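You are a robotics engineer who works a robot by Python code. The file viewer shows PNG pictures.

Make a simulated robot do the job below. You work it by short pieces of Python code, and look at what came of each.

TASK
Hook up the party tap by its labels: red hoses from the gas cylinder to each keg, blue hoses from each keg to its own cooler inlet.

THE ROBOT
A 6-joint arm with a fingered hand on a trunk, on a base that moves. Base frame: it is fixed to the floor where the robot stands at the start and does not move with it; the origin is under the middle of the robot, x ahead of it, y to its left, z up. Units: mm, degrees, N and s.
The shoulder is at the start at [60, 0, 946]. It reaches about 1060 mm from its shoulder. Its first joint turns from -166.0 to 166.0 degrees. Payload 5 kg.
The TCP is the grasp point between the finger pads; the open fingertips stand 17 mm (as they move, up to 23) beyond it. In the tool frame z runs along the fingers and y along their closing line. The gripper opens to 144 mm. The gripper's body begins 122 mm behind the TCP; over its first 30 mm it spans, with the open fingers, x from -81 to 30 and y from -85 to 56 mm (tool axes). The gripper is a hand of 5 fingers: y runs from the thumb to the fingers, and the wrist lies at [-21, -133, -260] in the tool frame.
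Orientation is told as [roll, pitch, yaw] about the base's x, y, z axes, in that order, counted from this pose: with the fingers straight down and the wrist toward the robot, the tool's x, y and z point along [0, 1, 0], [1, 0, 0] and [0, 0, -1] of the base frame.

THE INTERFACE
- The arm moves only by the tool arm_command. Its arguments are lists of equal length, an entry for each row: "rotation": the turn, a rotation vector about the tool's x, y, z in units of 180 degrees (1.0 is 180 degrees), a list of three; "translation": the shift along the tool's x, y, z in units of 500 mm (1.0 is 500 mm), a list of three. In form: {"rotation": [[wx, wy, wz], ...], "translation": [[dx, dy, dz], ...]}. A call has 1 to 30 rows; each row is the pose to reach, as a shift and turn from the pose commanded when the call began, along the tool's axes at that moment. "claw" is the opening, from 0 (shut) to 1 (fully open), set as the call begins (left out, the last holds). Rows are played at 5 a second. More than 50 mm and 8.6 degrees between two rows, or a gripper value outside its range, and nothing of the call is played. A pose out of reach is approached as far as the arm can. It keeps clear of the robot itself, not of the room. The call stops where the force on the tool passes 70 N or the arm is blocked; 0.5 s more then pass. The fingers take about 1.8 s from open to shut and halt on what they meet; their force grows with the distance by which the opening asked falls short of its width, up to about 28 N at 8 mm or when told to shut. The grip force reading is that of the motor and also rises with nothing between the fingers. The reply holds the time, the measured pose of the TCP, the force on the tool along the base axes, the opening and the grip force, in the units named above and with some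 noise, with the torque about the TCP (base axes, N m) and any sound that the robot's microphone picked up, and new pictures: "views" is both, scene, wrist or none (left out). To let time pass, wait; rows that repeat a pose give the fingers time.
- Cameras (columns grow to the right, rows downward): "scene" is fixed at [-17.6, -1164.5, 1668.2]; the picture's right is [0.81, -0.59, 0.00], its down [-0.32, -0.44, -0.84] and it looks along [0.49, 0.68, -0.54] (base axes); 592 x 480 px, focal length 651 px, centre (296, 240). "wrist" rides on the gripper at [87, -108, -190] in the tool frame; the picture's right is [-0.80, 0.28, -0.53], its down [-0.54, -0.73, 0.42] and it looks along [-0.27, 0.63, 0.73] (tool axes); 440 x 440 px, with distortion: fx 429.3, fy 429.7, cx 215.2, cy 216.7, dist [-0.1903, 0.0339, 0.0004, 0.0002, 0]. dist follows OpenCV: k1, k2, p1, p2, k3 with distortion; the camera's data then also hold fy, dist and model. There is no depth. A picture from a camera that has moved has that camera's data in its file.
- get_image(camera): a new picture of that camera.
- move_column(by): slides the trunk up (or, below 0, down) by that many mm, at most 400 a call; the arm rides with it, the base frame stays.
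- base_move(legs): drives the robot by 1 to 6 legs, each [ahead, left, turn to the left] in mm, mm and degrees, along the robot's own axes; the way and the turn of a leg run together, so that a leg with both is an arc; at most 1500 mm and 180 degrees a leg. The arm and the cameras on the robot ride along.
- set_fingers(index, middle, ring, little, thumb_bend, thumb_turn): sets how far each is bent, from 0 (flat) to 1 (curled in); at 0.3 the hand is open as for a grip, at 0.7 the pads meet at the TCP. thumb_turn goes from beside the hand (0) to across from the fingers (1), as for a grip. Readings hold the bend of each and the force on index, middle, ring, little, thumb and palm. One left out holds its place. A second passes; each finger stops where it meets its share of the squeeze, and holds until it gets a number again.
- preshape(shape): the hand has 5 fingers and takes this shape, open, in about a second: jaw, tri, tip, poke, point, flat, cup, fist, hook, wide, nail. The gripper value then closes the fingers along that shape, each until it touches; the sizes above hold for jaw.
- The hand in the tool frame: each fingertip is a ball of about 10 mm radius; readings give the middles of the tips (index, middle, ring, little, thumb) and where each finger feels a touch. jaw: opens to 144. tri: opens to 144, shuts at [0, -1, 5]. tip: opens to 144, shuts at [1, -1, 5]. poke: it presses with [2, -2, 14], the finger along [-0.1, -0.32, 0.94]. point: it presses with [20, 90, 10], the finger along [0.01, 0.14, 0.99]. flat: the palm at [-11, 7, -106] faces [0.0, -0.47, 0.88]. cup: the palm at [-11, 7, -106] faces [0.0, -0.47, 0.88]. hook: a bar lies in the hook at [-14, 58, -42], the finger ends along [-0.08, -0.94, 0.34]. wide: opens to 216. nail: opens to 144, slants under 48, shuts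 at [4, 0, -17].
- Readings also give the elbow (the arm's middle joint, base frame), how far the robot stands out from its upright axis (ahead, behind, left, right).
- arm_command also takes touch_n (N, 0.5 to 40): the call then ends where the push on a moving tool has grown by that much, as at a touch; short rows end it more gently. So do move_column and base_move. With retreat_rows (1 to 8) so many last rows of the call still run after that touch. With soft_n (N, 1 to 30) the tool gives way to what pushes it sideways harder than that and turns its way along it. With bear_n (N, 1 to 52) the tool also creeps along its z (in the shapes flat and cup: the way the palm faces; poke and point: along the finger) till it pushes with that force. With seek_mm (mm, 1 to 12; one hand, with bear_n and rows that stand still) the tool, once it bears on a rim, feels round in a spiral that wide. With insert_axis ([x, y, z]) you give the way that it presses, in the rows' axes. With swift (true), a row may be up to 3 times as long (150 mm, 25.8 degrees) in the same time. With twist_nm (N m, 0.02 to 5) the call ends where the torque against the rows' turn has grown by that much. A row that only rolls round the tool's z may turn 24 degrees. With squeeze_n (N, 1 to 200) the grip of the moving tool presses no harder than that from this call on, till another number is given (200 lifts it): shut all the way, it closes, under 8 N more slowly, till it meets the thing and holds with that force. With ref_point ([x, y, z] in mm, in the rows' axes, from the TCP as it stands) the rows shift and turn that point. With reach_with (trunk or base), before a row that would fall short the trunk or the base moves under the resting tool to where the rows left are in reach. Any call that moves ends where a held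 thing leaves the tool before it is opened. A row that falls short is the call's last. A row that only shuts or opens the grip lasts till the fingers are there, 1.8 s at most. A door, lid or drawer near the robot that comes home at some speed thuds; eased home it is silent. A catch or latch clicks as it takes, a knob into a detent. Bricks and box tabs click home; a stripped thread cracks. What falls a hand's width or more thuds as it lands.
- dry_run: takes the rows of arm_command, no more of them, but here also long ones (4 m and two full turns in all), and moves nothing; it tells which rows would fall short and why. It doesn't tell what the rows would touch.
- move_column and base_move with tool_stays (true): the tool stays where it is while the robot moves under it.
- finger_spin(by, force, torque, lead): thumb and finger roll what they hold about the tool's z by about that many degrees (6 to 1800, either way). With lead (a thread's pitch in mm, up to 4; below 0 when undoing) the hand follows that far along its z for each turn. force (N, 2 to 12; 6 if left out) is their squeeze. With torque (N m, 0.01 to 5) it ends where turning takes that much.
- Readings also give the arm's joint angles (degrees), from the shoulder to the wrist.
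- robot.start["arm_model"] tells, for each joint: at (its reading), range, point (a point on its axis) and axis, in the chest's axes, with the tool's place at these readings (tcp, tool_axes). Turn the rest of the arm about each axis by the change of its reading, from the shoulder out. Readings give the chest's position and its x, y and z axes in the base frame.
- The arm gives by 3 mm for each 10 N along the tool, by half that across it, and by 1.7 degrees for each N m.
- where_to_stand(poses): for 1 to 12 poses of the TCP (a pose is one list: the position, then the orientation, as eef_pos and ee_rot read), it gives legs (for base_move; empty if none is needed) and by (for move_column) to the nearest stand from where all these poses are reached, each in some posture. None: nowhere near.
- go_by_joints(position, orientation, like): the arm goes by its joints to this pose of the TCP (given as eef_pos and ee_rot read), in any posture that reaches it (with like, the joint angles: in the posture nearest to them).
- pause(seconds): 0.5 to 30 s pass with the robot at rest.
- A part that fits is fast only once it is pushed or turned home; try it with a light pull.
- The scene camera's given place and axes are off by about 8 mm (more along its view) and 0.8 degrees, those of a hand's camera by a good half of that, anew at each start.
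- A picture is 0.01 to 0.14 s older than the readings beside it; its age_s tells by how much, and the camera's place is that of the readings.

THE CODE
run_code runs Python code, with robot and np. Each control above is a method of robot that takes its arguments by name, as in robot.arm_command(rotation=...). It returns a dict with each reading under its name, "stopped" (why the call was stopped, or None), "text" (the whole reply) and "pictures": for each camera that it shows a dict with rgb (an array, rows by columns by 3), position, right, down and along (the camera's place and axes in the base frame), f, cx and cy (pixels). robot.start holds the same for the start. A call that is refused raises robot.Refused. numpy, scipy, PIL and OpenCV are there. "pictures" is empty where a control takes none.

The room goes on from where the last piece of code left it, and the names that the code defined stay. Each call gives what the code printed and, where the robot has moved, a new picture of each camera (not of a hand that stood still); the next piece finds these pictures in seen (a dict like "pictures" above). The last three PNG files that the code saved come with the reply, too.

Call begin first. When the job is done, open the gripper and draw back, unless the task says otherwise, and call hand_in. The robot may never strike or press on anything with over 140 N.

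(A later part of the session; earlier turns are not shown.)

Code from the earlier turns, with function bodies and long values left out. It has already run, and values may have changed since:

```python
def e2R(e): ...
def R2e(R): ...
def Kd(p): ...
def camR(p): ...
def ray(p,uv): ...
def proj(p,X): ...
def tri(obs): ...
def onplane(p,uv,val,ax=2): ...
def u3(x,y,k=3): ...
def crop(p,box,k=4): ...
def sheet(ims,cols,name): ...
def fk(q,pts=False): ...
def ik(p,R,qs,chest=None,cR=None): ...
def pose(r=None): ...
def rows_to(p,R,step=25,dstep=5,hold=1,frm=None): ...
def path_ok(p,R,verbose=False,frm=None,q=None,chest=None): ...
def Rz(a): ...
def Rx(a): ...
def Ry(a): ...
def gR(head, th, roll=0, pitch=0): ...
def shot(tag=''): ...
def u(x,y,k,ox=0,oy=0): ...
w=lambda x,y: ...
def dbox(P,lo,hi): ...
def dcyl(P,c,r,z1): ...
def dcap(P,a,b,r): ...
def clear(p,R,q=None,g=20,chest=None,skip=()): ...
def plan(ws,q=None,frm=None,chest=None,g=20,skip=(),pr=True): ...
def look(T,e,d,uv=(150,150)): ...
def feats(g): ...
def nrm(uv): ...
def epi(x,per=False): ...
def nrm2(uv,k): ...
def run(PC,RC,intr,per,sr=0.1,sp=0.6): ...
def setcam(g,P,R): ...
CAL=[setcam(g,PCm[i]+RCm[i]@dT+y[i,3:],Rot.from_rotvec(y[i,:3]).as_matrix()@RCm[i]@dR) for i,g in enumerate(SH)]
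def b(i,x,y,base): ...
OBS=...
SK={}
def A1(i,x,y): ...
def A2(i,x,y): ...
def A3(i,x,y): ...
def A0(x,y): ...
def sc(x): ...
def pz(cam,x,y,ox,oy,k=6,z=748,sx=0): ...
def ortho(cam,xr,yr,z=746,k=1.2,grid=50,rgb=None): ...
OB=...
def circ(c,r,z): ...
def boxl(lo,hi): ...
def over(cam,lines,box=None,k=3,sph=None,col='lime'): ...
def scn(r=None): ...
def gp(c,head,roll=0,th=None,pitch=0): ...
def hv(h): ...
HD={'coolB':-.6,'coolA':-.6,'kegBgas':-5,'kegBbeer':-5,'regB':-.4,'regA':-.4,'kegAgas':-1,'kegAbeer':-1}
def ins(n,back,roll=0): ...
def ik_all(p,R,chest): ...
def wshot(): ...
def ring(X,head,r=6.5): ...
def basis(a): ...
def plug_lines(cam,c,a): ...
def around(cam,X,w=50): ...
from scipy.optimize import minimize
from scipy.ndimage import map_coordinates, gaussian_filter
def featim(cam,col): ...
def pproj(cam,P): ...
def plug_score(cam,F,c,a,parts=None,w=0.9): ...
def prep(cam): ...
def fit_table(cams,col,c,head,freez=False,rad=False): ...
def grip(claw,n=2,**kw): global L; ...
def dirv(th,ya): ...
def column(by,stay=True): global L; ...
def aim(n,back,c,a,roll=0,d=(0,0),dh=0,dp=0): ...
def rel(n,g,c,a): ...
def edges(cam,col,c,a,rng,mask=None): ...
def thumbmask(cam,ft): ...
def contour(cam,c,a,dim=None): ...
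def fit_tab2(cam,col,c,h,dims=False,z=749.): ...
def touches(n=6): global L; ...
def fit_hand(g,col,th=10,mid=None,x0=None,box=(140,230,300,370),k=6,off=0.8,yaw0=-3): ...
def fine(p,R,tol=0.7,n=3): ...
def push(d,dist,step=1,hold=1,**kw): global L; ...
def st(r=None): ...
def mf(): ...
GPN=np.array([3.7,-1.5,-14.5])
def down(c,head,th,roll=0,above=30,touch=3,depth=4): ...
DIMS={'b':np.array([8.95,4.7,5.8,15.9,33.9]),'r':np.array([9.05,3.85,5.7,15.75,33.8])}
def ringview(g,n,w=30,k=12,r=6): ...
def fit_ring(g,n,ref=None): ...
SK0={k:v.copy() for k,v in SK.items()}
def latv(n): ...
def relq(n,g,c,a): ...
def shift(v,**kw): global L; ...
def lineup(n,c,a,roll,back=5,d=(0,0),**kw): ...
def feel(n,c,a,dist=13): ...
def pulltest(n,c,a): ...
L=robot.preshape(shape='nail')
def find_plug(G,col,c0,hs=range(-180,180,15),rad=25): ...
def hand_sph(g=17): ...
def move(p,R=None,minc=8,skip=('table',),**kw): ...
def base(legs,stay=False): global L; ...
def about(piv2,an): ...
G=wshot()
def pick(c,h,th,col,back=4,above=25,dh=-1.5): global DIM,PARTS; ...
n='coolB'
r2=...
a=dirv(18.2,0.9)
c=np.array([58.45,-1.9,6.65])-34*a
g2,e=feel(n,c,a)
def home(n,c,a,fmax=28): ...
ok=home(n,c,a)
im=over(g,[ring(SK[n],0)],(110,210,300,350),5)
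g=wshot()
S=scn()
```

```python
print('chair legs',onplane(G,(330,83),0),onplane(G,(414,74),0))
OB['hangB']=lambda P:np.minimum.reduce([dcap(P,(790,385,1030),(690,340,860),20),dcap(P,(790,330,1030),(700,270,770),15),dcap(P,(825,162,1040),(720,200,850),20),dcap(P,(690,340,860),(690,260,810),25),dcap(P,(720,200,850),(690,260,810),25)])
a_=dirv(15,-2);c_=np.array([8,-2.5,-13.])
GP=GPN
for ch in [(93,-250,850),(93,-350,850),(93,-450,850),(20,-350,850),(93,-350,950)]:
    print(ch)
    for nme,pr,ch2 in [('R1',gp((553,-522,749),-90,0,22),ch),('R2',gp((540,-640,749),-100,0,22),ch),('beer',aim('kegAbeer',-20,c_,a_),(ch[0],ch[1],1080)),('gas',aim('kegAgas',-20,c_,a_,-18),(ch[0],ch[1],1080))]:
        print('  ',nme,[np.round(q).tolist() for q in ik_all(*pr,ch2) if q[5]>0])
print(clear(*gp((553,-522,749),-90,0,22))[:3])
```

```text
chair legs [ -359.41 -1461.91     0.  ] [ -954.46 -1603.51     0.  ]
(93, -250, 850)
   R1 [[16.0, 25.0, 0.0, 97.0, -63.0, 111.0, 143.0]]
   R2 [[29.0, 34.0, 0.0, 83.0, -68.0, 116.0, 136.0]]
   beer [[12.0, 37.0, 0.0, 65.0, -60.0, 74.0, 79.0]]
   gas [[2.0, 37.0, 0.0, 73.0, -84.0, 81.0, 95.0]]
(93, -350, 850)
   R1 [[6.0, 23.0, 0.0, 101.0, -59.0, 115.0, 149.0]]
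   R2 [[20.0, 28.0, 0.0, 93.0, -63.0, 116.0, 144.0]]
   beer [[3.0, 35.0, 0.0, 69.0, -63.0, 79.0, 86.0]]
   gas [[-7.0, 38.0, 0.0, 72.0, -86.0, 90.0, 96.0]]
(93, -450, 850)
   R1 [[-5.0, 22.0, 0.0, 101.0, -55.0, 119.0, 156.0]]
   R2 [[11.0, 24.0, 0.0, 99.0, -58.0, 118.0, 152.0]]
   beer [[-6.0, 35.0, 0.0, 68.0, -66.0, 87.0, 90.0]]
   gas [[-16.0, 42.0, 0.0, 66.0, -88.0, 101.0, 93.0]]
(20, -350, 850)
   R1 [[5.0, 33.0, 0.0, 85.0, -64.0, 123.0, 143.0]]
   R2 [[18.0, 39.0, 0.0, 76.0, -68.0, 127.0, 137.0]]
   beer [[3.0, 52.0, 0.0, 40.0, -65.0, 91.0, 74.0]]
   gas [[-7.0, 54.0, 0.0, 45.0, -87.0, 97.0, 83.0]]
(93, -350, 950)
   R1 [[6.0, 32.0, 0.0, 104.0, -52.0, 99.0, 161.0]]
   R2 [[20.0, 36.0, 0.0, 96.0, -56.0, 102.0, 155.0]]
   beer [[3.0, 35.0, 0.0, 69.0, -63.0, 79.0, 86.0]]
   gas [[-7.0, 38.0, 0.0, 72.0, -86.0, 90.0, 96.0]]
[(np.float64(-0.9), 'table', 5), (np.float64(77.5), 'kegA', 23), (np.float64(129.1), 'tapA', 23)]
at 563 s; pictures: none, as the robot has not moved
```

```python
ws=[gp((600,-120,950),30,th=15),gp((580,-200,930),-30,th=20)]
plan(ws,g=26,skip=('table',))
for w_ in ws: move(*w_,step=30,dstep=6,quiet=True)
base([[0,-232,0]])
ws=[gp((575,-475,810),-88,th=22)]
plan(ws,g=26,skip=('table',))
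move(*ws[0],dstep=6)
G=wshot();DIM=DIMS['b'];c,h=find_plug(G,'b',(551,-528),range(-110,-70,10),15)
over(G,plug_lines(G,c,hv(h)),k=2.5).save('a.png')
```

```text
[ 600.9  -121.21  935.04] [ 15.   0. -60.] err 0.0 jump 9 m5 54 [ -9. -23.   0. 119. -54.  71.  65.] (np.float64(144.5), 'tapB', 2)
[ 580.53 -202.04  915.11] [  20.    0. -120.] err 0.0 jump 7 m5 76 [ -9.  -7.   0. 109. -75. 110. 105.] (np.float64(147.4), 'tapB', 25)
t 569.5 pos [579.4, -438.5, 914.7] rot [19.4, -0.2, -120.1] F [0.3, -1.5, -0.3] op 29.4 ff [0.0, 0.0, 0.0, 0.1, 0.0, 0.0] q [-9, -7, 0, 109, -75, 110, 104]  
  base [91.7, -331.8, 0.0]
[ 573.57 -477.05  795.17] [  22.    0. -178.] err 0.0 jump 4 m5 113 [  2.  21.   0.  94. -67. 129. 139.] (np.float64(70.0), 'tapA', 32)
t 572.0 pos [574.4, -476.6, 794.1] rot [22.3, 0.2, -178.1] F [0.5, 0.6, 0.0] op 29.4 ff [0.0, 0.1, 0.1, 0.0, 0.0, 0.1] q [2, 21, 0, 94, -67, 129, 140]  
plug [  78.   554.9 -530.7  -94.1]
at 572 s; pictures: scene, wrist, a.png
```

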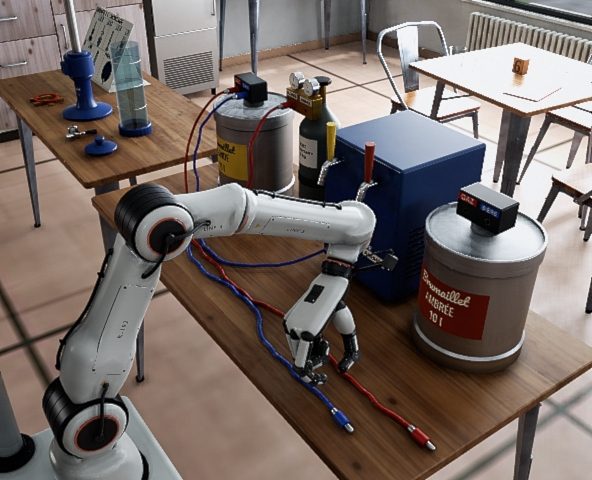

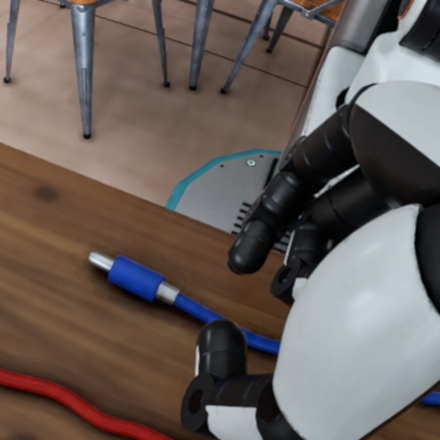

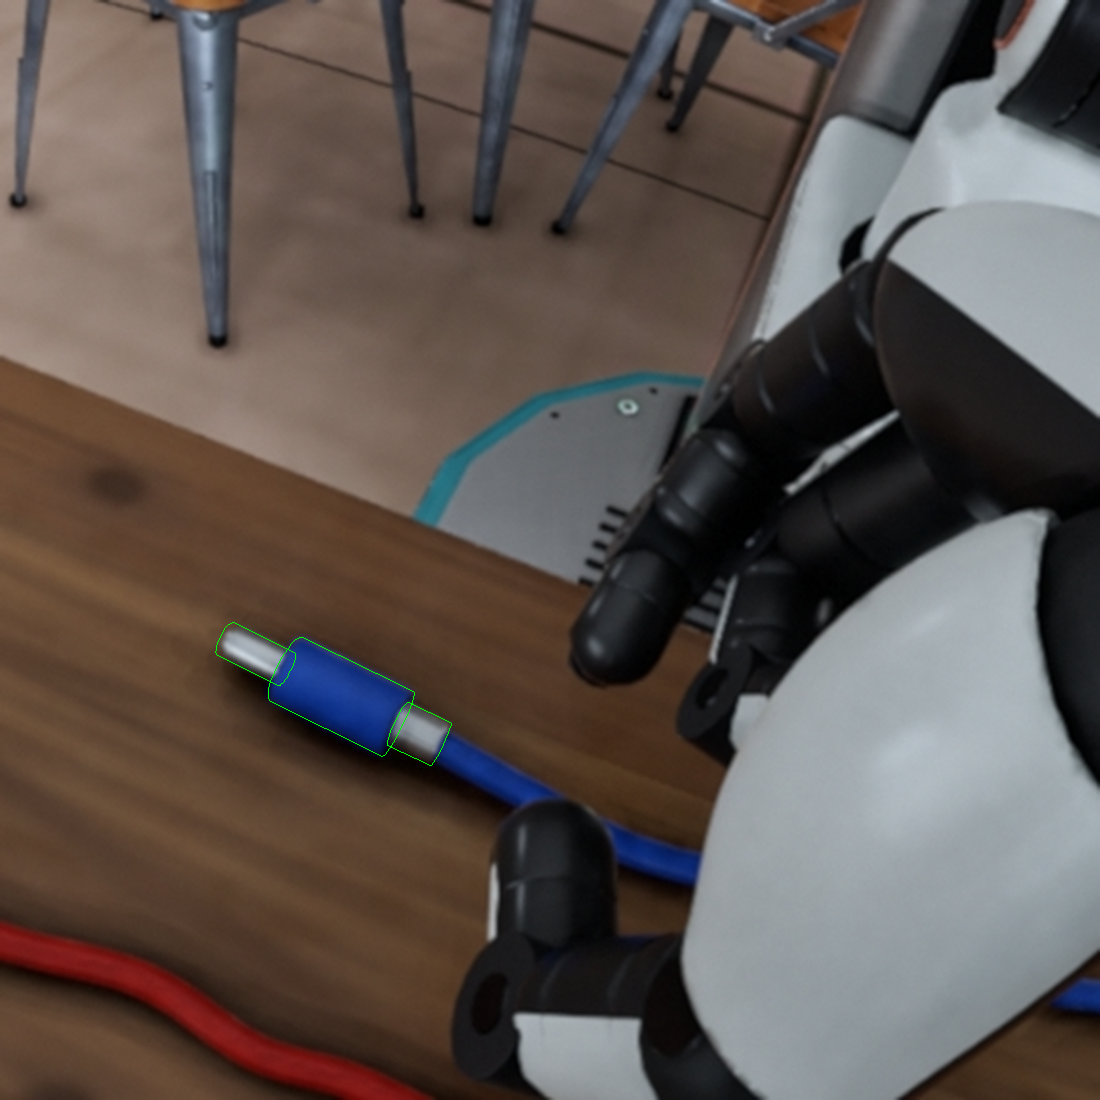

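```python
r=pick(c,h,28,'b')
if r:
    p,R=pose();move(p+[0,-3,25],R,step=6)
    r2=fit_hand(wshot(),'b',x0=r[2]);sheet([r[3],r2[3]],2,'a.png')
    ws=[gp((590,-545,850),-65,th=26),gp((640,-545,925),-35,th=24)]
    plan(ws,g=17,skip=('table',))
```

```text
t 577.1 pos [552.0, -530.3, 735.4] rot [28.1, 0.0, 174.3] F [-0.5, -0.2, -0.2] op 29.3 ff [0.3, 0.0, 0.0, 0.0, 0.0, 0.0] q [7, 25, 0, 98, -63, 118, 154] STOP: stopped in row 6: the force on the tool changed by as much as was aske 
 tips z [751.4, 751.8] touch None []
t 578.3 pos [552.2, -530.8, 735.2] rot [28.0, 0.0, 174.2] F [-0.5, 0.7, 0.7] op 29.4 ff [1.3, 0.0, 0.1, 0.0, 0.0, 0.0] q [7, 25, 0, 98, -63, 118, 154]  ['mean force: [-0.37, 0.44, 1.53]']
[[-2.2, 18.5, -7.3], None, None, None, None]
t 580.9 pos [554.0, -530.8, 735.1] rot [28.0, 0.0, 174.2] F [-0.1, 0.0, -0.7] op 11.8 ff [2.1, 0.0, 0.0, 0.1, 2.3, 0.1] q [7, 26, 0, 98, -63, 118, 154]  ['mean force: [-0.06, 0.15, 0.13]']
  grip 3.6 tips [3.7, 15.2, -16.0] [3.7, -20.1, -17.6] touch [[3.8, 7.0, -15.9], None, None, None, [2.5, -9.9, -16.2]] T [0.02, -0.02, 0.01]
t 582.0 pos [554.0, -530.8, 735.0] rot [28.0, 0.0, 174.2] F [0.2, 0.0, 0.1] op 10.5 ff [7.0, 0.1, 0.1, 0.0, 7.1, 0.1] q [7, 26, 0, 98, -63, 118, 154]  ['mean force: [0.03, -0.18, 0.03]']
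  grip 8.3 tips [4.9, 14.1, -17.1] [3.2, -19.3, -17.8] touch [[4.1, 5.8, -16.2], None, None, None, [2.9, -10.1, -17.6]] T [0.01, -0.05, -0.01]
inhand x [ 4.79 -1.88  2.03 29.66 -3.19 -0.03 -0.58 -0.03 -0.02 -0.09] sd [1.44 0.8 ] tip [36.15 -6.19  4.04] score 61.2
 world [ 559.26 -530.37  749.31] [-0.04 -1.   -0.03]
t 583.4 pos [554.7, -533.5, 760.8] rot [27.9, 0.0, 174.3] F [0.1, 0.8, -0.5] op 10.5 ff [7.0, 0.0, 0.1, 0.0, 7.0, 0.0] q [8, 24, 0, 97, -66, 122, 150]  
inhand x [ 4.4  -1.52  1.89 27.78 -2.31 -0.16 -0.55  0.06 -0.05 -0.05] sd [1.5  0.84] tip [36.66 -5.17  3.35] score 56.8
[ 589.92 -548.38  835.35] [  26.    0. -155.] err 0.0 jump 5 m5 113 [  4.  12.   0. 101. -74. 113. 129.] (np.float64(63.5), 'kegA', 32)
[ 641.2  -547.67  910.25] [  24.    0. -125.] err 0.0 jump 5 m5 98 [  4.   3.   0. 101. -74.  98. 108.] (np.float64(95.5), 'kegA', 25)
at 583 s; pictures: scene, wrist, a.png
```

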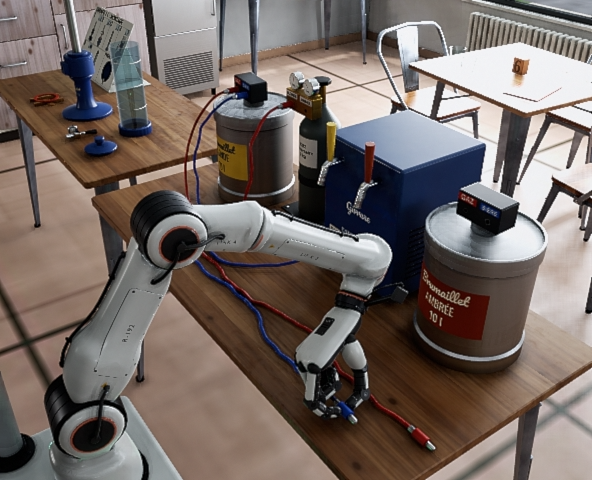

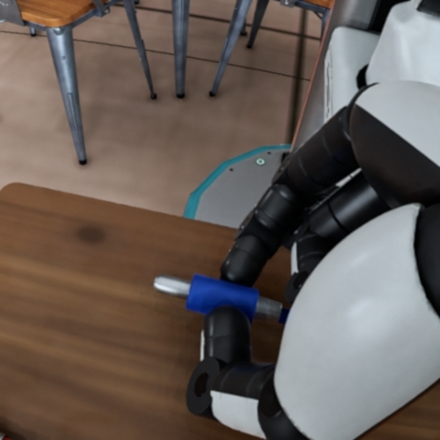

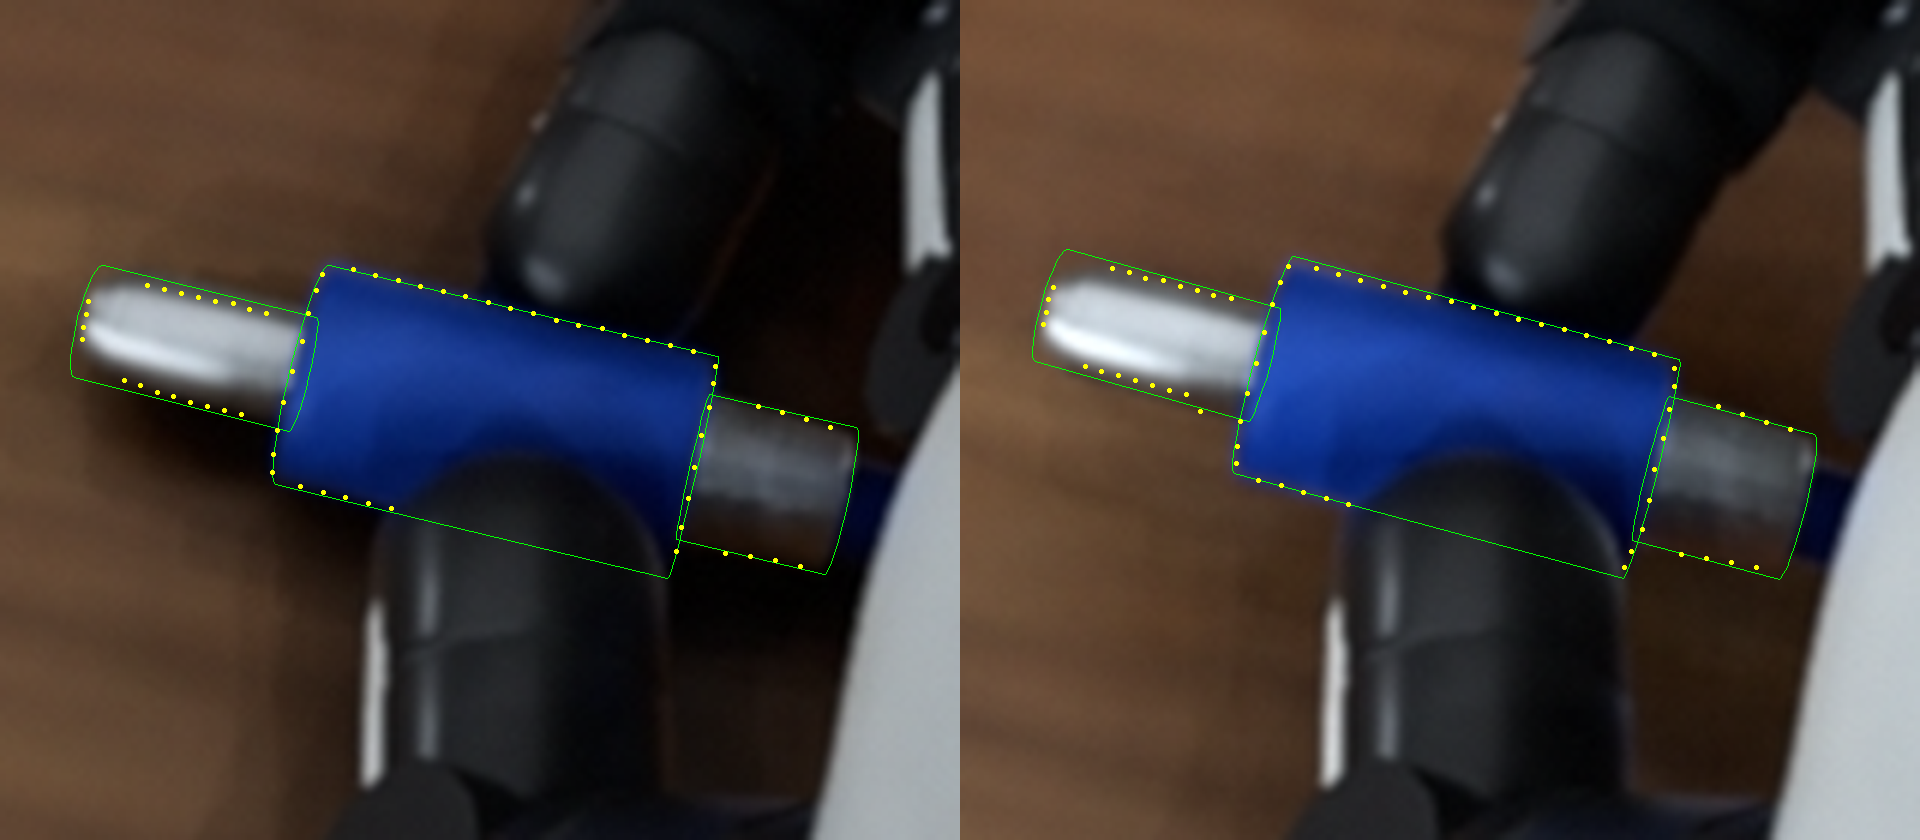

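```python
for w_ in ws:
    move(*w_,step=12,dstep=4);print(L.get('touch'));assert not L['stopped']
column(150,False);assert not L['stopped']
move(*gp((715,-530,1075),-8,th=24),step=12,dstep=4);assert not L['stopped']
column(70)
grip(0,3,squeeze_n=200)
r2=fit_hand(wshot(),'b',22)
ims=[];RS=[];n='kegAbeer'
for back,roll,dp in((72,0,-6),(55,0,0),(35,0,0)):
    move(*aim(n,back,*r2[:2],roll=roll,dp=dp),step=10,dstep=3)
    g=wshot();r2=fit_hand(g,'b',x0=r2[2]);rel(n,g,*r2[:2]);RS.append(r2)
    if proj(g,SK[n])[0]>5: X,im=fit_ring(g,n);ims.append(im)
sheet(ims,3,'a.png');r2[3].save('b.png')
```

```text
t 585.4 pos [589.7, -548.0, 834.2] rot [26.1, 0.1, -155.2] F [0.9, 0.9, 0.3] op 10.1 ff [7.7, 0.0, 0.1, 0.0, 7.6, 0.1] q [4, 12, 0, 102, -74, 113, 130]  
[[4.5, 6.8, -15.9], None, None, None, [2.6, -9.9, -16.7]]
t 587.6 pos [639.4, -546.5, 912.2] rot [24.2, -0.1, -124.8] F [0.9, 0.3, -1.0] op 10.2 ff [7.4, 0.0, 0.0, 0.0, 7.5, 0.0] q [4, 2, 0, 101, -74, 98, 108]  
[[4.1, 7.5, -16.2], None, None, None, [3.0, -9.5, -16.4]]
t 590.0 pos [639.6, -546.1, 1061.2] rot [23.9, -0.2, -125.0] F [0.1, 0.2, 1.1] op 10.2 ff [7.3, 0.0, 0.0, 0.1, 7.5, 0.1] q [4, 2, 0, 101, -74, 99, 107]  
  chest [93.2, -332.7, 994.9]
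t 592.0 pos [717.5, -531.7, 1060.1] rot [24.3, -0.2, -97.8] F [0.2, 0.8, -0.2] op 9.8 ff [9.8, 0.0, 0.0, 0.1, 9.9, 0.0] q [6, 2, 0, 102, -64, 73, 96]  
t 593.8 pos [718.0, -531.6, 1059.8] rot [24.3, -0.3, -97.8] F [0.2, -0.1, 0.4] op 9.6 ff [7.3, 0.1, 0.0, 0.1, 7.4, 0.0] q [6, 4, 0, 109, -66, 64, 107]  
  chest [94.1, -331.9, 1064.0]
t 594.4 pos [718.0, -531.6, 1060.1] rot [24.3, -0.2, -97.8] F [0.3, 0.2, -1.2] op 10.3 ff [11.1, 0.0, 0.0, 0.1, 11.8, 0.0] q [6, 4, 0, 109, -66, 64, 107]  ['mean force: [0.2, 0.02, -0.6]']
  grip 12.0 tips [5.0, 14.1, -16.4] [3.2, -18.6, -17.7] touch [[3.6, 7.3, -15.6], None, None, None, [2.9, -10.1, -17.2]] T [-0.02, -0.04, -0.01]
inhand x [ 5.09 -1.94  2.2  20.96 -2.19 -0.22 -0.02 -0.21  0.   -0.11] sd [1.05 0.59] tip [38.94 -4.84 -0.38] score 60.1
t 596.7 pos [784.6, -522.8, 1039.6] rot [26.9, 0.5, -93.1] F [-0.3, 0.5, -0.3] op 9.7 ff [16.5, 0.1, 0.0, 0.0, 16.9, 0.1] q [6, 13, 0, 102, -65, 57, 110]  
inhand x [ 5.06 -1.57  2.43 20.68 -1.1  -0.31 -0.23 -0.29 -0.05 -0.02] sd [1.29 0.72] tip [38.98 -3.67 -0.04] score 49.7
 tip depth -73.2 left -0.5 up 1.1 | axis left -1.1 up 6.3 deg
 ring offset left/up [3.53 4.47] score -4.65
t 598.2 pos [801.5, -524.6, 1041.4] rot [20.7, 0.3, -92.3] F [0.3, -0.3, 0.2] op 9.0 ff [23.6, 0.0, 0.0, 0.1, 24.4, 0.1] q [6, 18, 0, 93, -62, 65, 98]  
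inhand x [ 3.41 -2.11  1.76 19.68 -4.34 -0.32 -0.01 -0.26 -0.04  0.04] sd [1.08 0.6 ] tip [39.63 -5.79 -0.38] score 56.2
 tip depth -54.4 left 0.7 up -0.9 | axis left 3.0 up 1.1 deg
 ring offset left/up [4.01 5.28] score -2.31
t 599.5 pos [821.9, -521.9, 1043.9] rot [19.4, -0.3, -95.3] F [-0.5, -0.4, 0.8] op 9.0 ff [21.2, 0.0, 0.1, 0.1, 21.5, 0.0] q [5, 23, 0, 86, -64, 72, 96]  
inhand x [ 5.07 -1.91  3.14 19.85 -0.93 -0.12 -0.58 -0.21 -0.12 -0.11] sd [1.32 0.73] tip [39.38 -3.84 -0.23] score 53.4
 tip depth -34.5 left -0.1 up 1.4 | axis left -3.3 up -0.5 deg
 ring offset left/up [-6.08  2.98] score -0.8
at 600 s; pictures: scene, wrist, a.png, b.png
```

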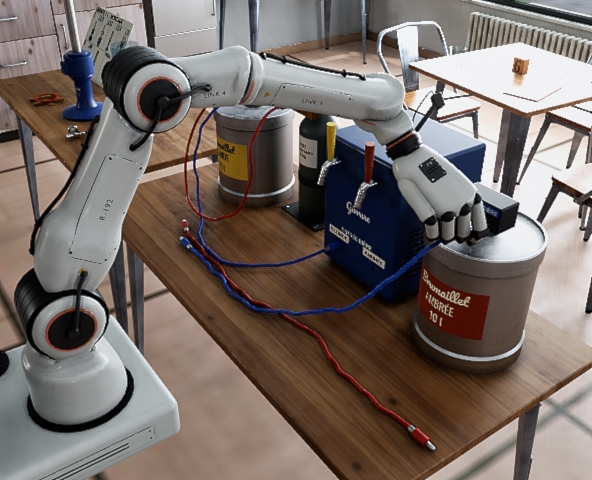

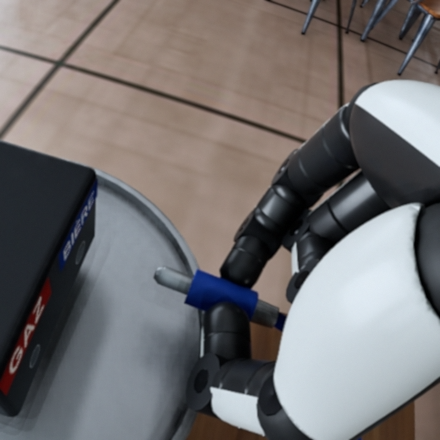

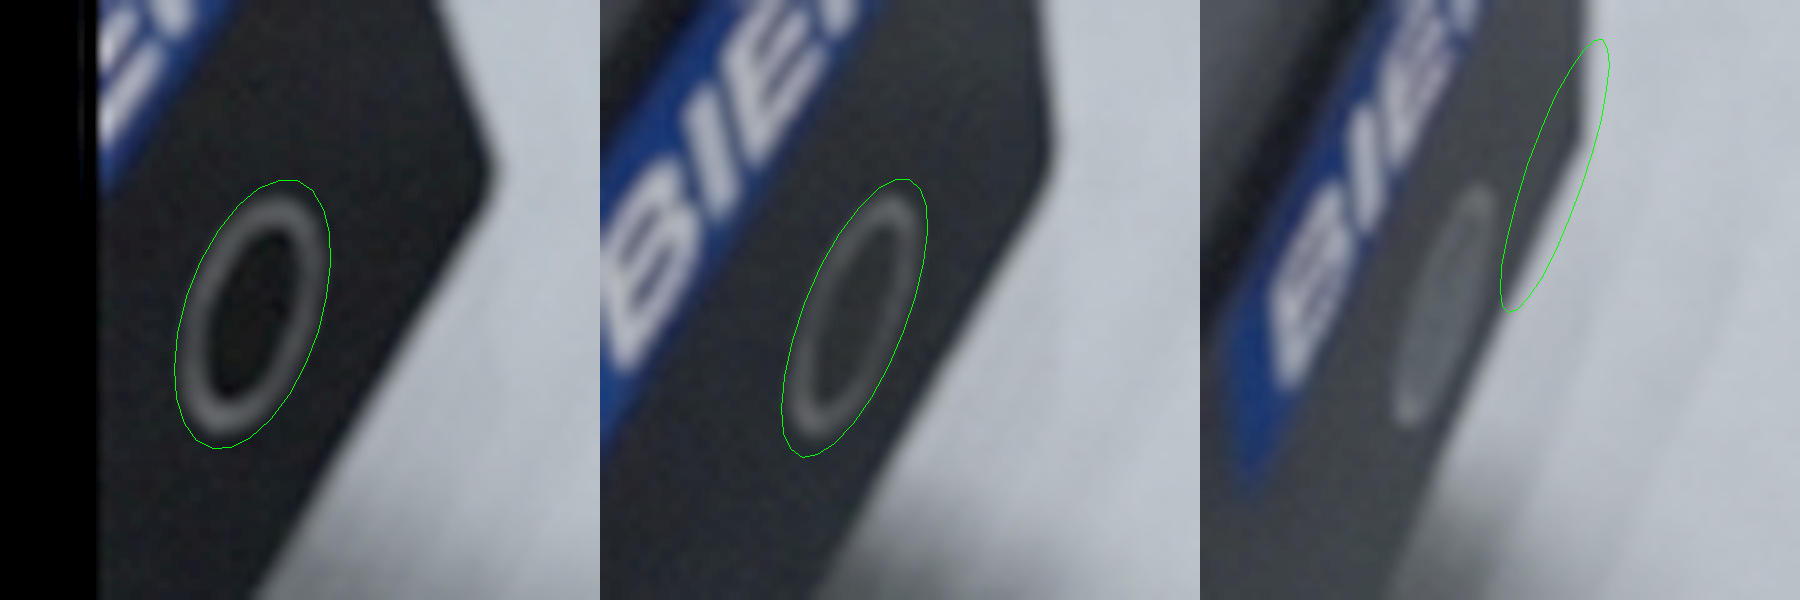

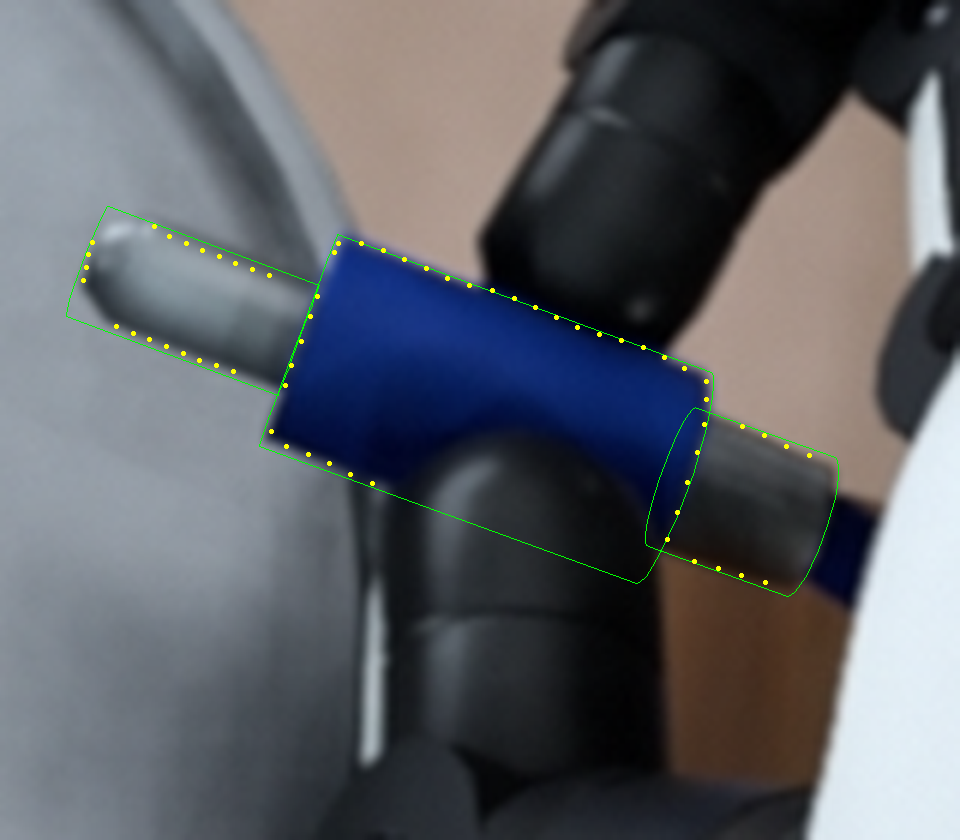

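```python
def fit_ring(g,n):
    prep(g);Y=np.sqrt(g['rgb'].astype(float)).mean(2);ax=hv(HD[n]);lat=latv(n);up=np.array([0,0,1.])
    t=np.linspace(0,2*np.pi,24,endpoint=False)[:,None];C=lat*np.cos(t)+up*np.sin(t)
    def S(X,r): uv=pproj(g,X+r*C);return map_coordinates(Y,[uv[:,1],uv[:,0]],order=1,mode='nearest')
    rr=4.3 if ('gas' in n or 'reg' in n) else 5.2
    e1,e2=camR(g)[:,0],camR(g)[:,1]
    def f(d):
        X=SK[n]+e1*d[0]+e2*d[1]
        if 'reg' in n: return (S(X,rr-1.2)-S(X,rr+1.2)).mean()
        if 'keg' in n: return (np.maximum(S(X,rr-1.5),S(X,rr+2.8))-S(X,rr+.5)).mean()
        return (S(X,rr-1.3)-S(X,rr+.7)).mean()
    best=min(((f((a,b)),a,b) for a in np.arange(-4,4.1,.5) for b in np.arange(-4,4.1,.5)))
    x=np.array(best[1:]);s=minimize(f,x,method='Nelder-Mead',options=dict(initial_simplex=np.r_[[x],x+.4*np.eye(2)],xatol=.02,fatol=1e-4));X=SK[n]+e1*s.x[0]+e2*s.x[1]
    d=X-SK[n];print(' ring offset depth/left/up',np.array([d@ax,d@lat,d[2]]),'score',round(s.fun,2))
    return X,over(g,[ring(X,HD[n],7)],around(g,SK[n],30),10).point(lambda v:int(255*(v/255)**.6))
obs=[];ims=[]
for back,roll,dp in((70,0,-8),(60,-20,-5),(60,15,-5)):
    move(*aim(n,back,*r2[:2],roll=roll,dp=dp),step=10,dstep=4,quiet=True)
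    g=wshot();X,im=fit_ring(g,n);ims.append(im);obs.append((g,proj(g,X)))
old=[(CAL[i],uv) for i,uv in OBS[n]]
print(SK[n],tri(obs),tri(obs+old))
r2=fit_hand(g,'b',x0=r2[2])
sheet(ims,3,'a.png')
```

```text
ring offset depth/left/up [ 2.5   1.04 -0.52] score -2.81
 ring offset depth/left/up [ 2.65  0.59 -0.79] score -1.08
 ring offset depth/left/up [ 1.51  1.06 -0.35] score -2.66
[ 893.12 -521.88 1056.19] (array([ 895.22, -520.78, 1055.84]), array([0.27, 0.25, 0.53])) (array([ 895.69, -522.12, 1054.94]), array([0.91, 0.46, 1.1 , 0.87, 0.23, 0.63, 0.71]))
inhand x [ 3.95 -2.01  2.45 17.33 -1.96 -0.18 -0.33 -0.22 -0.08 -0.07] sd [1.14 0.65] tip [40.97 -4.57 -1.56] score 51.3
at 605 s; pictures: scene, wrist, a.png
```

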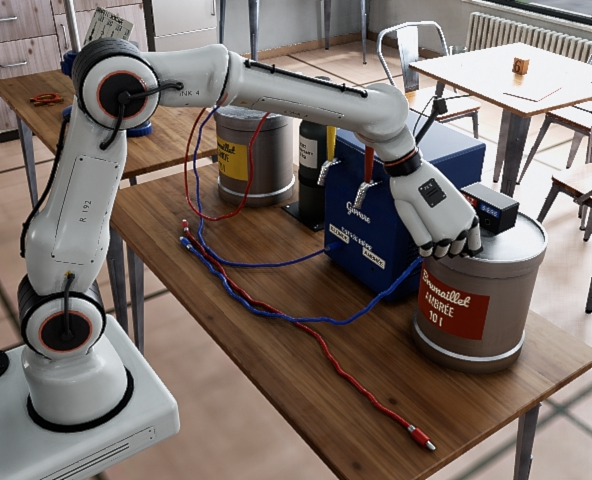

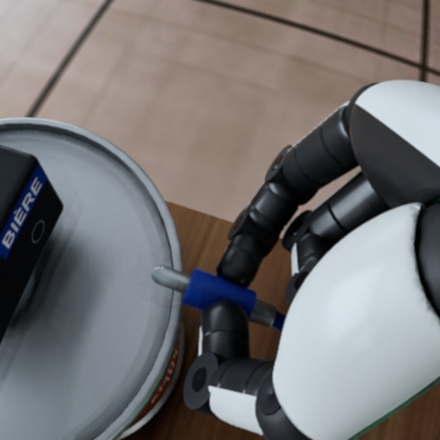

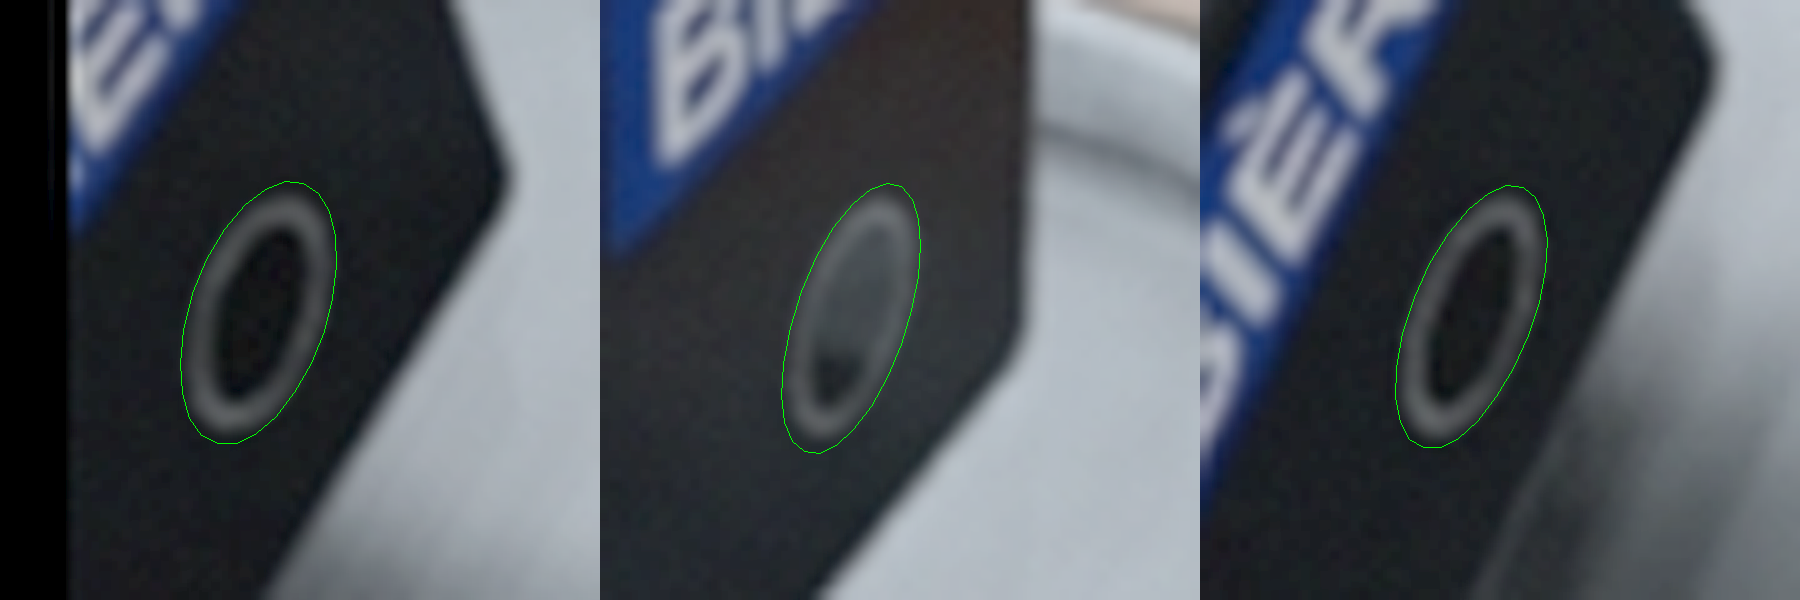

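```python
SK[n]=np.array([895.3,-521.0,1055.6]);SK['kegAgas']=SK0['kegAgas']+(SK[n]-SK0[n])
move(*aim(n,45,*r2[:2],roll=0,dp=-6),step=10,dstep=4,quiet=True)
g=wshot();X1,i1=fit_ring(g,n);X2,i2=fit_ring(g,'kegAgas');print('heading',-np.degrees(np.arctan2((X2-X1)[0],(X2-X1)[1])))
RS=[fit_hand(g,'b',x0=r2[2])]
move(*aim(n,22,*RS[0][:2]),step=8,quiet=True)
RS+=[fit_hand(wshot(),'b',x0=r2[2]) for i in range(2)]
def avg(RS):
    a=np.mean([r[1] for r in RS],0);a/=np.linalg.norm(a);tip=np.mean([r[0]+34*r[1] for r in RS],0);print('avg tip',tip);return tip-34*a,a
c,a=avg(RS)
g=lineup(n,c,a,0)
g2,e=feel(n,c,a)
sheet([i1,i2,over(g,[ring(SK[n],0)],(110,220,290,360),5),over(g2,[ring(SK[n],0)],(110,220,290,360),5)],2,'a.png')
```

```text
ring offset depth/left/up [-0.44  0.04 -0.05] score -1.23
 ring offset depth/left/up [-1.38  0.15 -0.17] score -2.06
heading 0.048889060076283096
inhand x [ 3.95 -2.36  2.58 16.74 -1.89 -0.12 -0.57 -0.17 -0.1  -0.08] sd [1.44 0.8 ] tip [40.93 -4.26 -1.36] score 53.4
inhand x [ 4.13 -1.75  3.14 15.74 -1.22 -0.21  0.   -0.2  -0.15 -0.12] sd [1.35 0.75] tip [41.24 -3.61 -2.04] score 55.5
inhand x [ 4.14 -1.69  3.26 15.07 -1.57 -0.19 -0.   -0.2  -0.15 -0.13] sd [1.33 0.74] tip [41.37 -3.79 -2.34] score 54.8
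avg tip [41.18 -3.88 -1.91]
 tip depth -4.0 left -0.6 up -0.2 | axis left -0.0 up 0.4 deg
t 614.3 pos [862.2, -523.3, 1042.5] rot [16.2, 0.3, -92.5] F [-0.8, 0.6, -1.5] op 8.6 ff [22.5, 0.0, 0.0, 0.0, 24.9, 0.1] q [5, 31, 0, 73, -62, 76, 86] STOP: stopped in row 18: the force on the tool changed by as much as was ask 
 tip depth 5.6 left 0.8 up 0.4 | axis left 0.0 up 0.4 deg
   [[6.0, 7.0, -13.5], None, None, None, [6.3, -9.8, -14.7]]
at 614 s; pictures: scene, wrist, a.png
```

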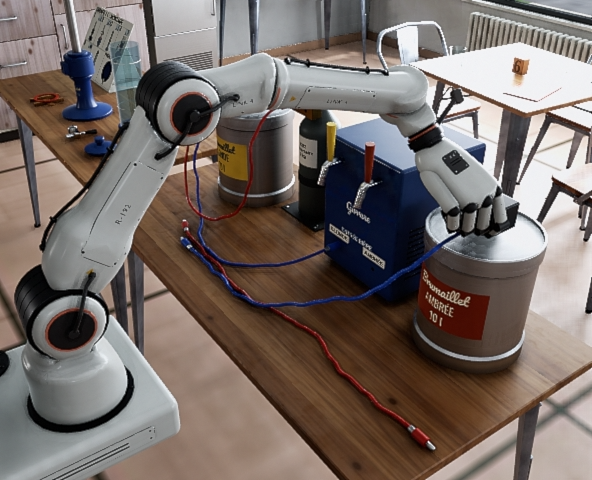

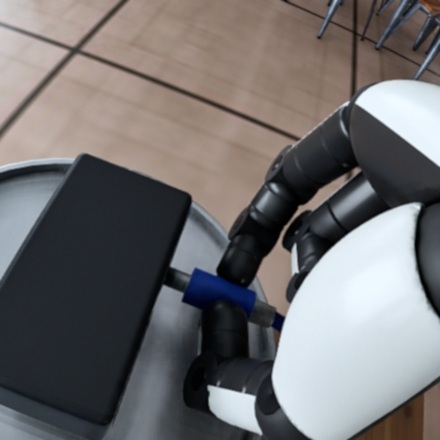

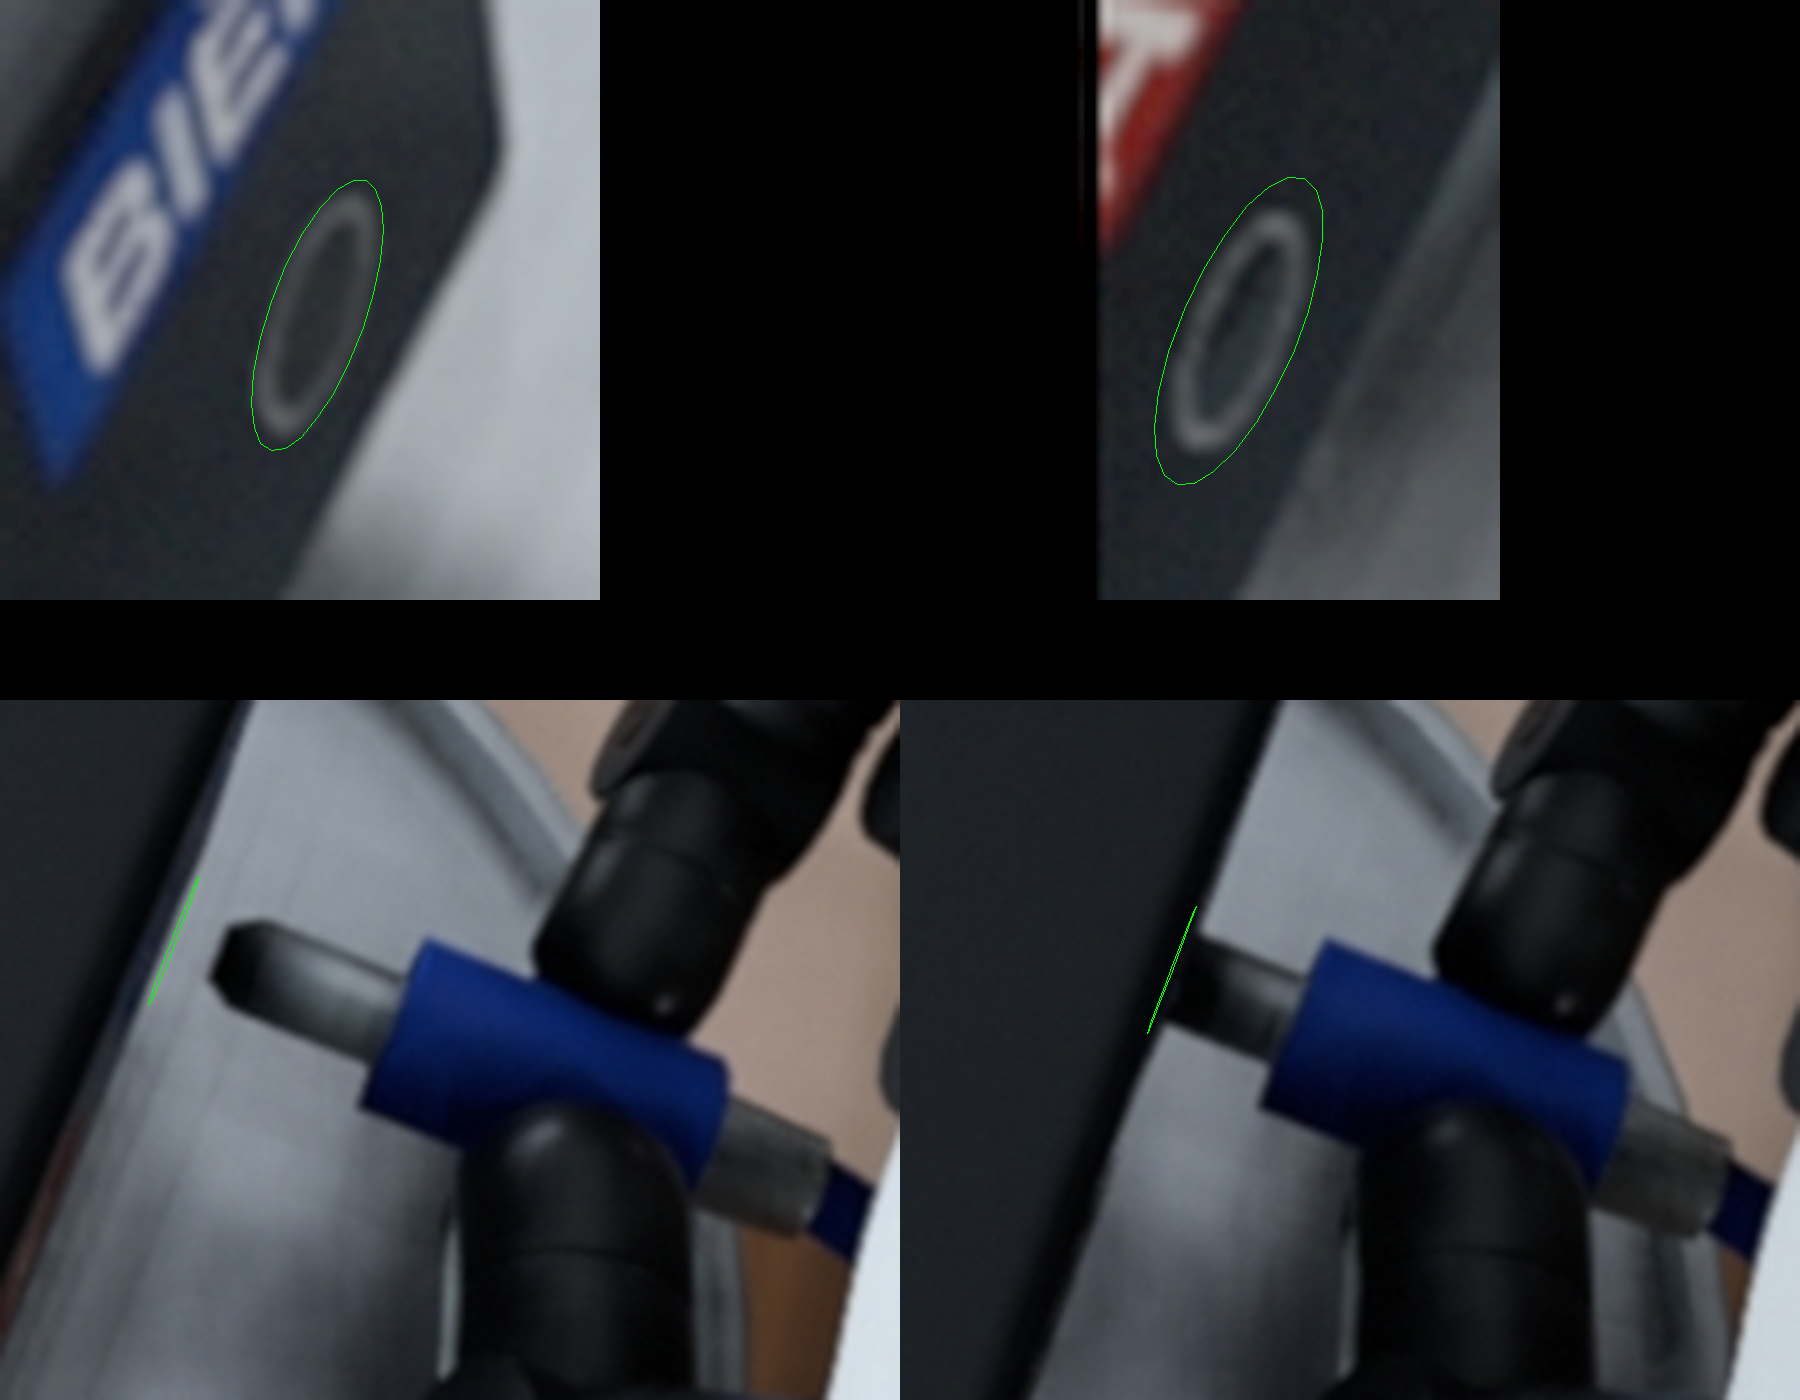

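```python
SK['kegAgas']=(X2+SK['kegAgas'])/2;HD['kegAgas']=-0.3
ok=home(n,c,a);print('snap',ok)
if ok:
    print(pulltest(n,c,a))
    grip(0.2,4)
    p,R=pose();move(p+[-14,0,32],R,step=8,touch_n=8,minc=0)
    p,R=pose();move(p+[-80,0,10],Ry(-10)@R,step=15)
    g=wshot();cc=SK[n]-16*hv(HD[n])
    over(g,plug_lines(g,cc,hv(HD[n])),around(g,cc,75),6).save('a.png')
```

```text
t 615.6 pos [864.3, -522.6, 1043.3] rot [16.3, 0.3, -92.6] F [-5.9, 1.1, -0.1] op 8.5 ff [22.1, 0.0, 0.0, 0.0, 25.2, 0.0] q [5, 31, 0, 72, -62, 76, 86]  ['mean force: [-4.82, 1.08, -0.56]']
   rel [7.02 0.46 1.06]
t 617.0 pos [865.4, -523.0, 1043.7] rot [16.3, 0.3, -92.6] F [-2.9, 0.6, -1.1] op 8.4 ff [22.4, 0.0, 0.1, 0.0, 25.4, 0.0] q [5, 31, 0, 72, -62, 77, 86]  ['mean force: [-3.55, 0.74, -0.64]']
   rel [8.96 0.45 1.03]
t 618.4 pos [868.6, -523.1, 1042.3] rot [16.3, 0.3, -92.5] F [-3.8, 1.9, -1.0] op 8.4 ff [22.1, 0.0, 0.0, 0.1, 25.5, 0.0] q [5, 32, 0, 71, -62, 77, 85]  ['mean force: [-3.74, 1.11, -1.05]']
   rel [11.98  0.24  0.51]
t 619.8 pos [867.7, -522.6, 1043.0] rot [16.3, 0.3, -92.5] F [-6.7, 1.3, -0.3] op 8.4 ff [22.2, 0.1, 0.0, 0.0, 25.9, 0.1] q [5, 32, 0, 71, -62, 77, 85]  ['mean force: [-6.1, 1.4, -0.83]']
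   rel [11.44  0.56  1.42]
t 621.2 pos [871.5, -523.7, 1042.7] rot [16.4, 0.3, -92.6] F [-10.3, -0.3, -0.1] op 8.4 ff [22.7, 0.0, 0.1, 0.0, 25.9, 0.1] q [5, 32, 0, 70, -62, 77, 85]  ['mean force: [-10.64, 0.95, -0.44]']
   rel [14.04  0.42  0.34]
t 622.6 pos [871.2, -523.0, 1043.5] rot [16.6, 0.2, -92.5] F [-11.8, 0.0, -1.1] op 8.6 ff [22.6, 0.0, 0.0, 0.0, 26.5, 0.0] q [5, 33, 0, 70, -62, 77, 85]  ['mean force: [-11.38, 0.77, -0.01]']
   rel [14.62 -0.19  1.17]
t 624.0 pos [874.0, -524.8, 1043.3] rot [16.4, 0.3, -92.5] F [-13.9, -0.4, 0.8] op 8.7 ff [23.8, 0.0, 0.0, 0.0, 24.5, 0.1] q [5, 33, 0, 69, -62, 78, 85]  ['mean force: [-13.68, 0.69, 0.2]']
   rel [17.87  0.12  1.72]
t 625.4 pos [877.0, -522.1, 1043.8] rot [16.4, 0.3, -92.5] F [-13.5, 2.1, 0.1] op 8.6 ff [22.6, 0.0, 0.1, 0.0, 25.2, 0.0] q [5, 34, 0, 68, -62, 78, 84]  ['mean force: [-12.83, 1.28, -0.41]', 'heard: snap']
   rel [19.97  1.09  2.08]
t 626.8 pos [878.8, -523.8, 1045.0] rot [16.4, 0.3, -92.6] F [-12.9, -1.1, 2.1] op 7.9 ff [26.4, 0.0, 0.0, 0.0, 25.3, 0.0] q [5, 34, 0, 68, -62, 78, 84]  ['mean force: [-14.02, -0.55, 1.79]']
   rel [22.1   0.12  2.65]
snap True
t 628.3 pos [878.7, -523.8, 1045.1] rot [16.4, 0.2, -92.5] F [-6.4, -0.2, 1.8] op 7.8 ff [26.5, 0.0, 0.0, 0.1, 25.1, 0.0] q [5, 34, 0, 68, -62, 78, 84]  ['mean force: [-7.62, -0.97, 1.58]']
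t 629.8 pos [878.5, -523.3, 1044.4] rot [16.3, 0.2, -92.4] F [2.0, -1.3, 1.5] op 8.0 ff [25.8, 0.0, 0.0, 0.0, 25.0, 0.0] q [5, 34, 0, 68, -62, 78, 84]  ['mean force: [1.9, -1.37, 1.99]']
t 630.9 pos [878.2, -523.3, 1044.4] rot [16.3, 0.2, -92.4] F [3.9, -1.6, 1.8] op 8.0 ff [25.5, 0.0, 0.0, 0.1, 24.9, 0.0] q [5, 34, 0, 68, -62, 78, 84]  ['mean force: [3.93, -1.54, 1.34]']
t 632.0 pos [876.7, -522.4, 1043.9] rot [16.2, 0.2, -92.3] F [7.6, -1.5, 1.2] op 7.9 ff [25.0, 0.0, 0.0, 0.1, 24.9, 0.0] q [5, 33, 0, 69, -62, 78, 84]  ['mean force: [7.43, -1.7, 0.79]']
 tip depth 20.3 left 1.0 up 1.6 | axis left 0.3 up 0.4 deg
t 633.2 pos [877.1, -522.7, 1043.5] rot [16.2, 0.2, -92.4] F [2.2, -1.4, 1.0] op 7.6 ff [24.3, 0.1, 0.0, 0.0, 24.5, 0.1] q [5, 34, 0, 69, -62, 78, 84]  ['mean force: [4.04, -1.42, 1.24]']
(np.float64(7.458537465955369), array([20.32,  0.98,  1.56]))
t 635.2 pos [875.9, -522.6, 1043.2] rot [16.2, 0.3, -92.5] F [1.2, 0.6, 0.6] op 30.1 ff [0.0, 0.0, 0.0, 0.0, 0.1, 0.0] q [5, 34, 0, 69, -62, 78, 84]  ['mean force: [0.69, -0.41, 0.76]']
  grip 0.0 tips [3.6, 24.9, -16.4] [3.2, -26.5, -18.0] touch None T [-0.01, 0.04, 0.0]
t 637.0 pos [862.6, -523.6, 1075.3] rot [16.3, 0.3, -92.5] F [0.2, 0.0, 0.8] op 30.1 ff [0.1, 0.0, 0.0, 0.0, 0.1, 0.0] q [5, 30, 0, 70, -62, 80, 81]  
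t 638.6 pos [782.1, -522.4, 1086.2] rot [26.4, 0.5, -92.1] F [-1.0, -0.1, 0.4] op 30.1 ff [0.1, 0.1, 0.0, 0.0, 0.1, 0.0] q [6, 10, 0, 99, -62, 62, 101]
at 639 s; pictures: scene, wrist, a.png
```

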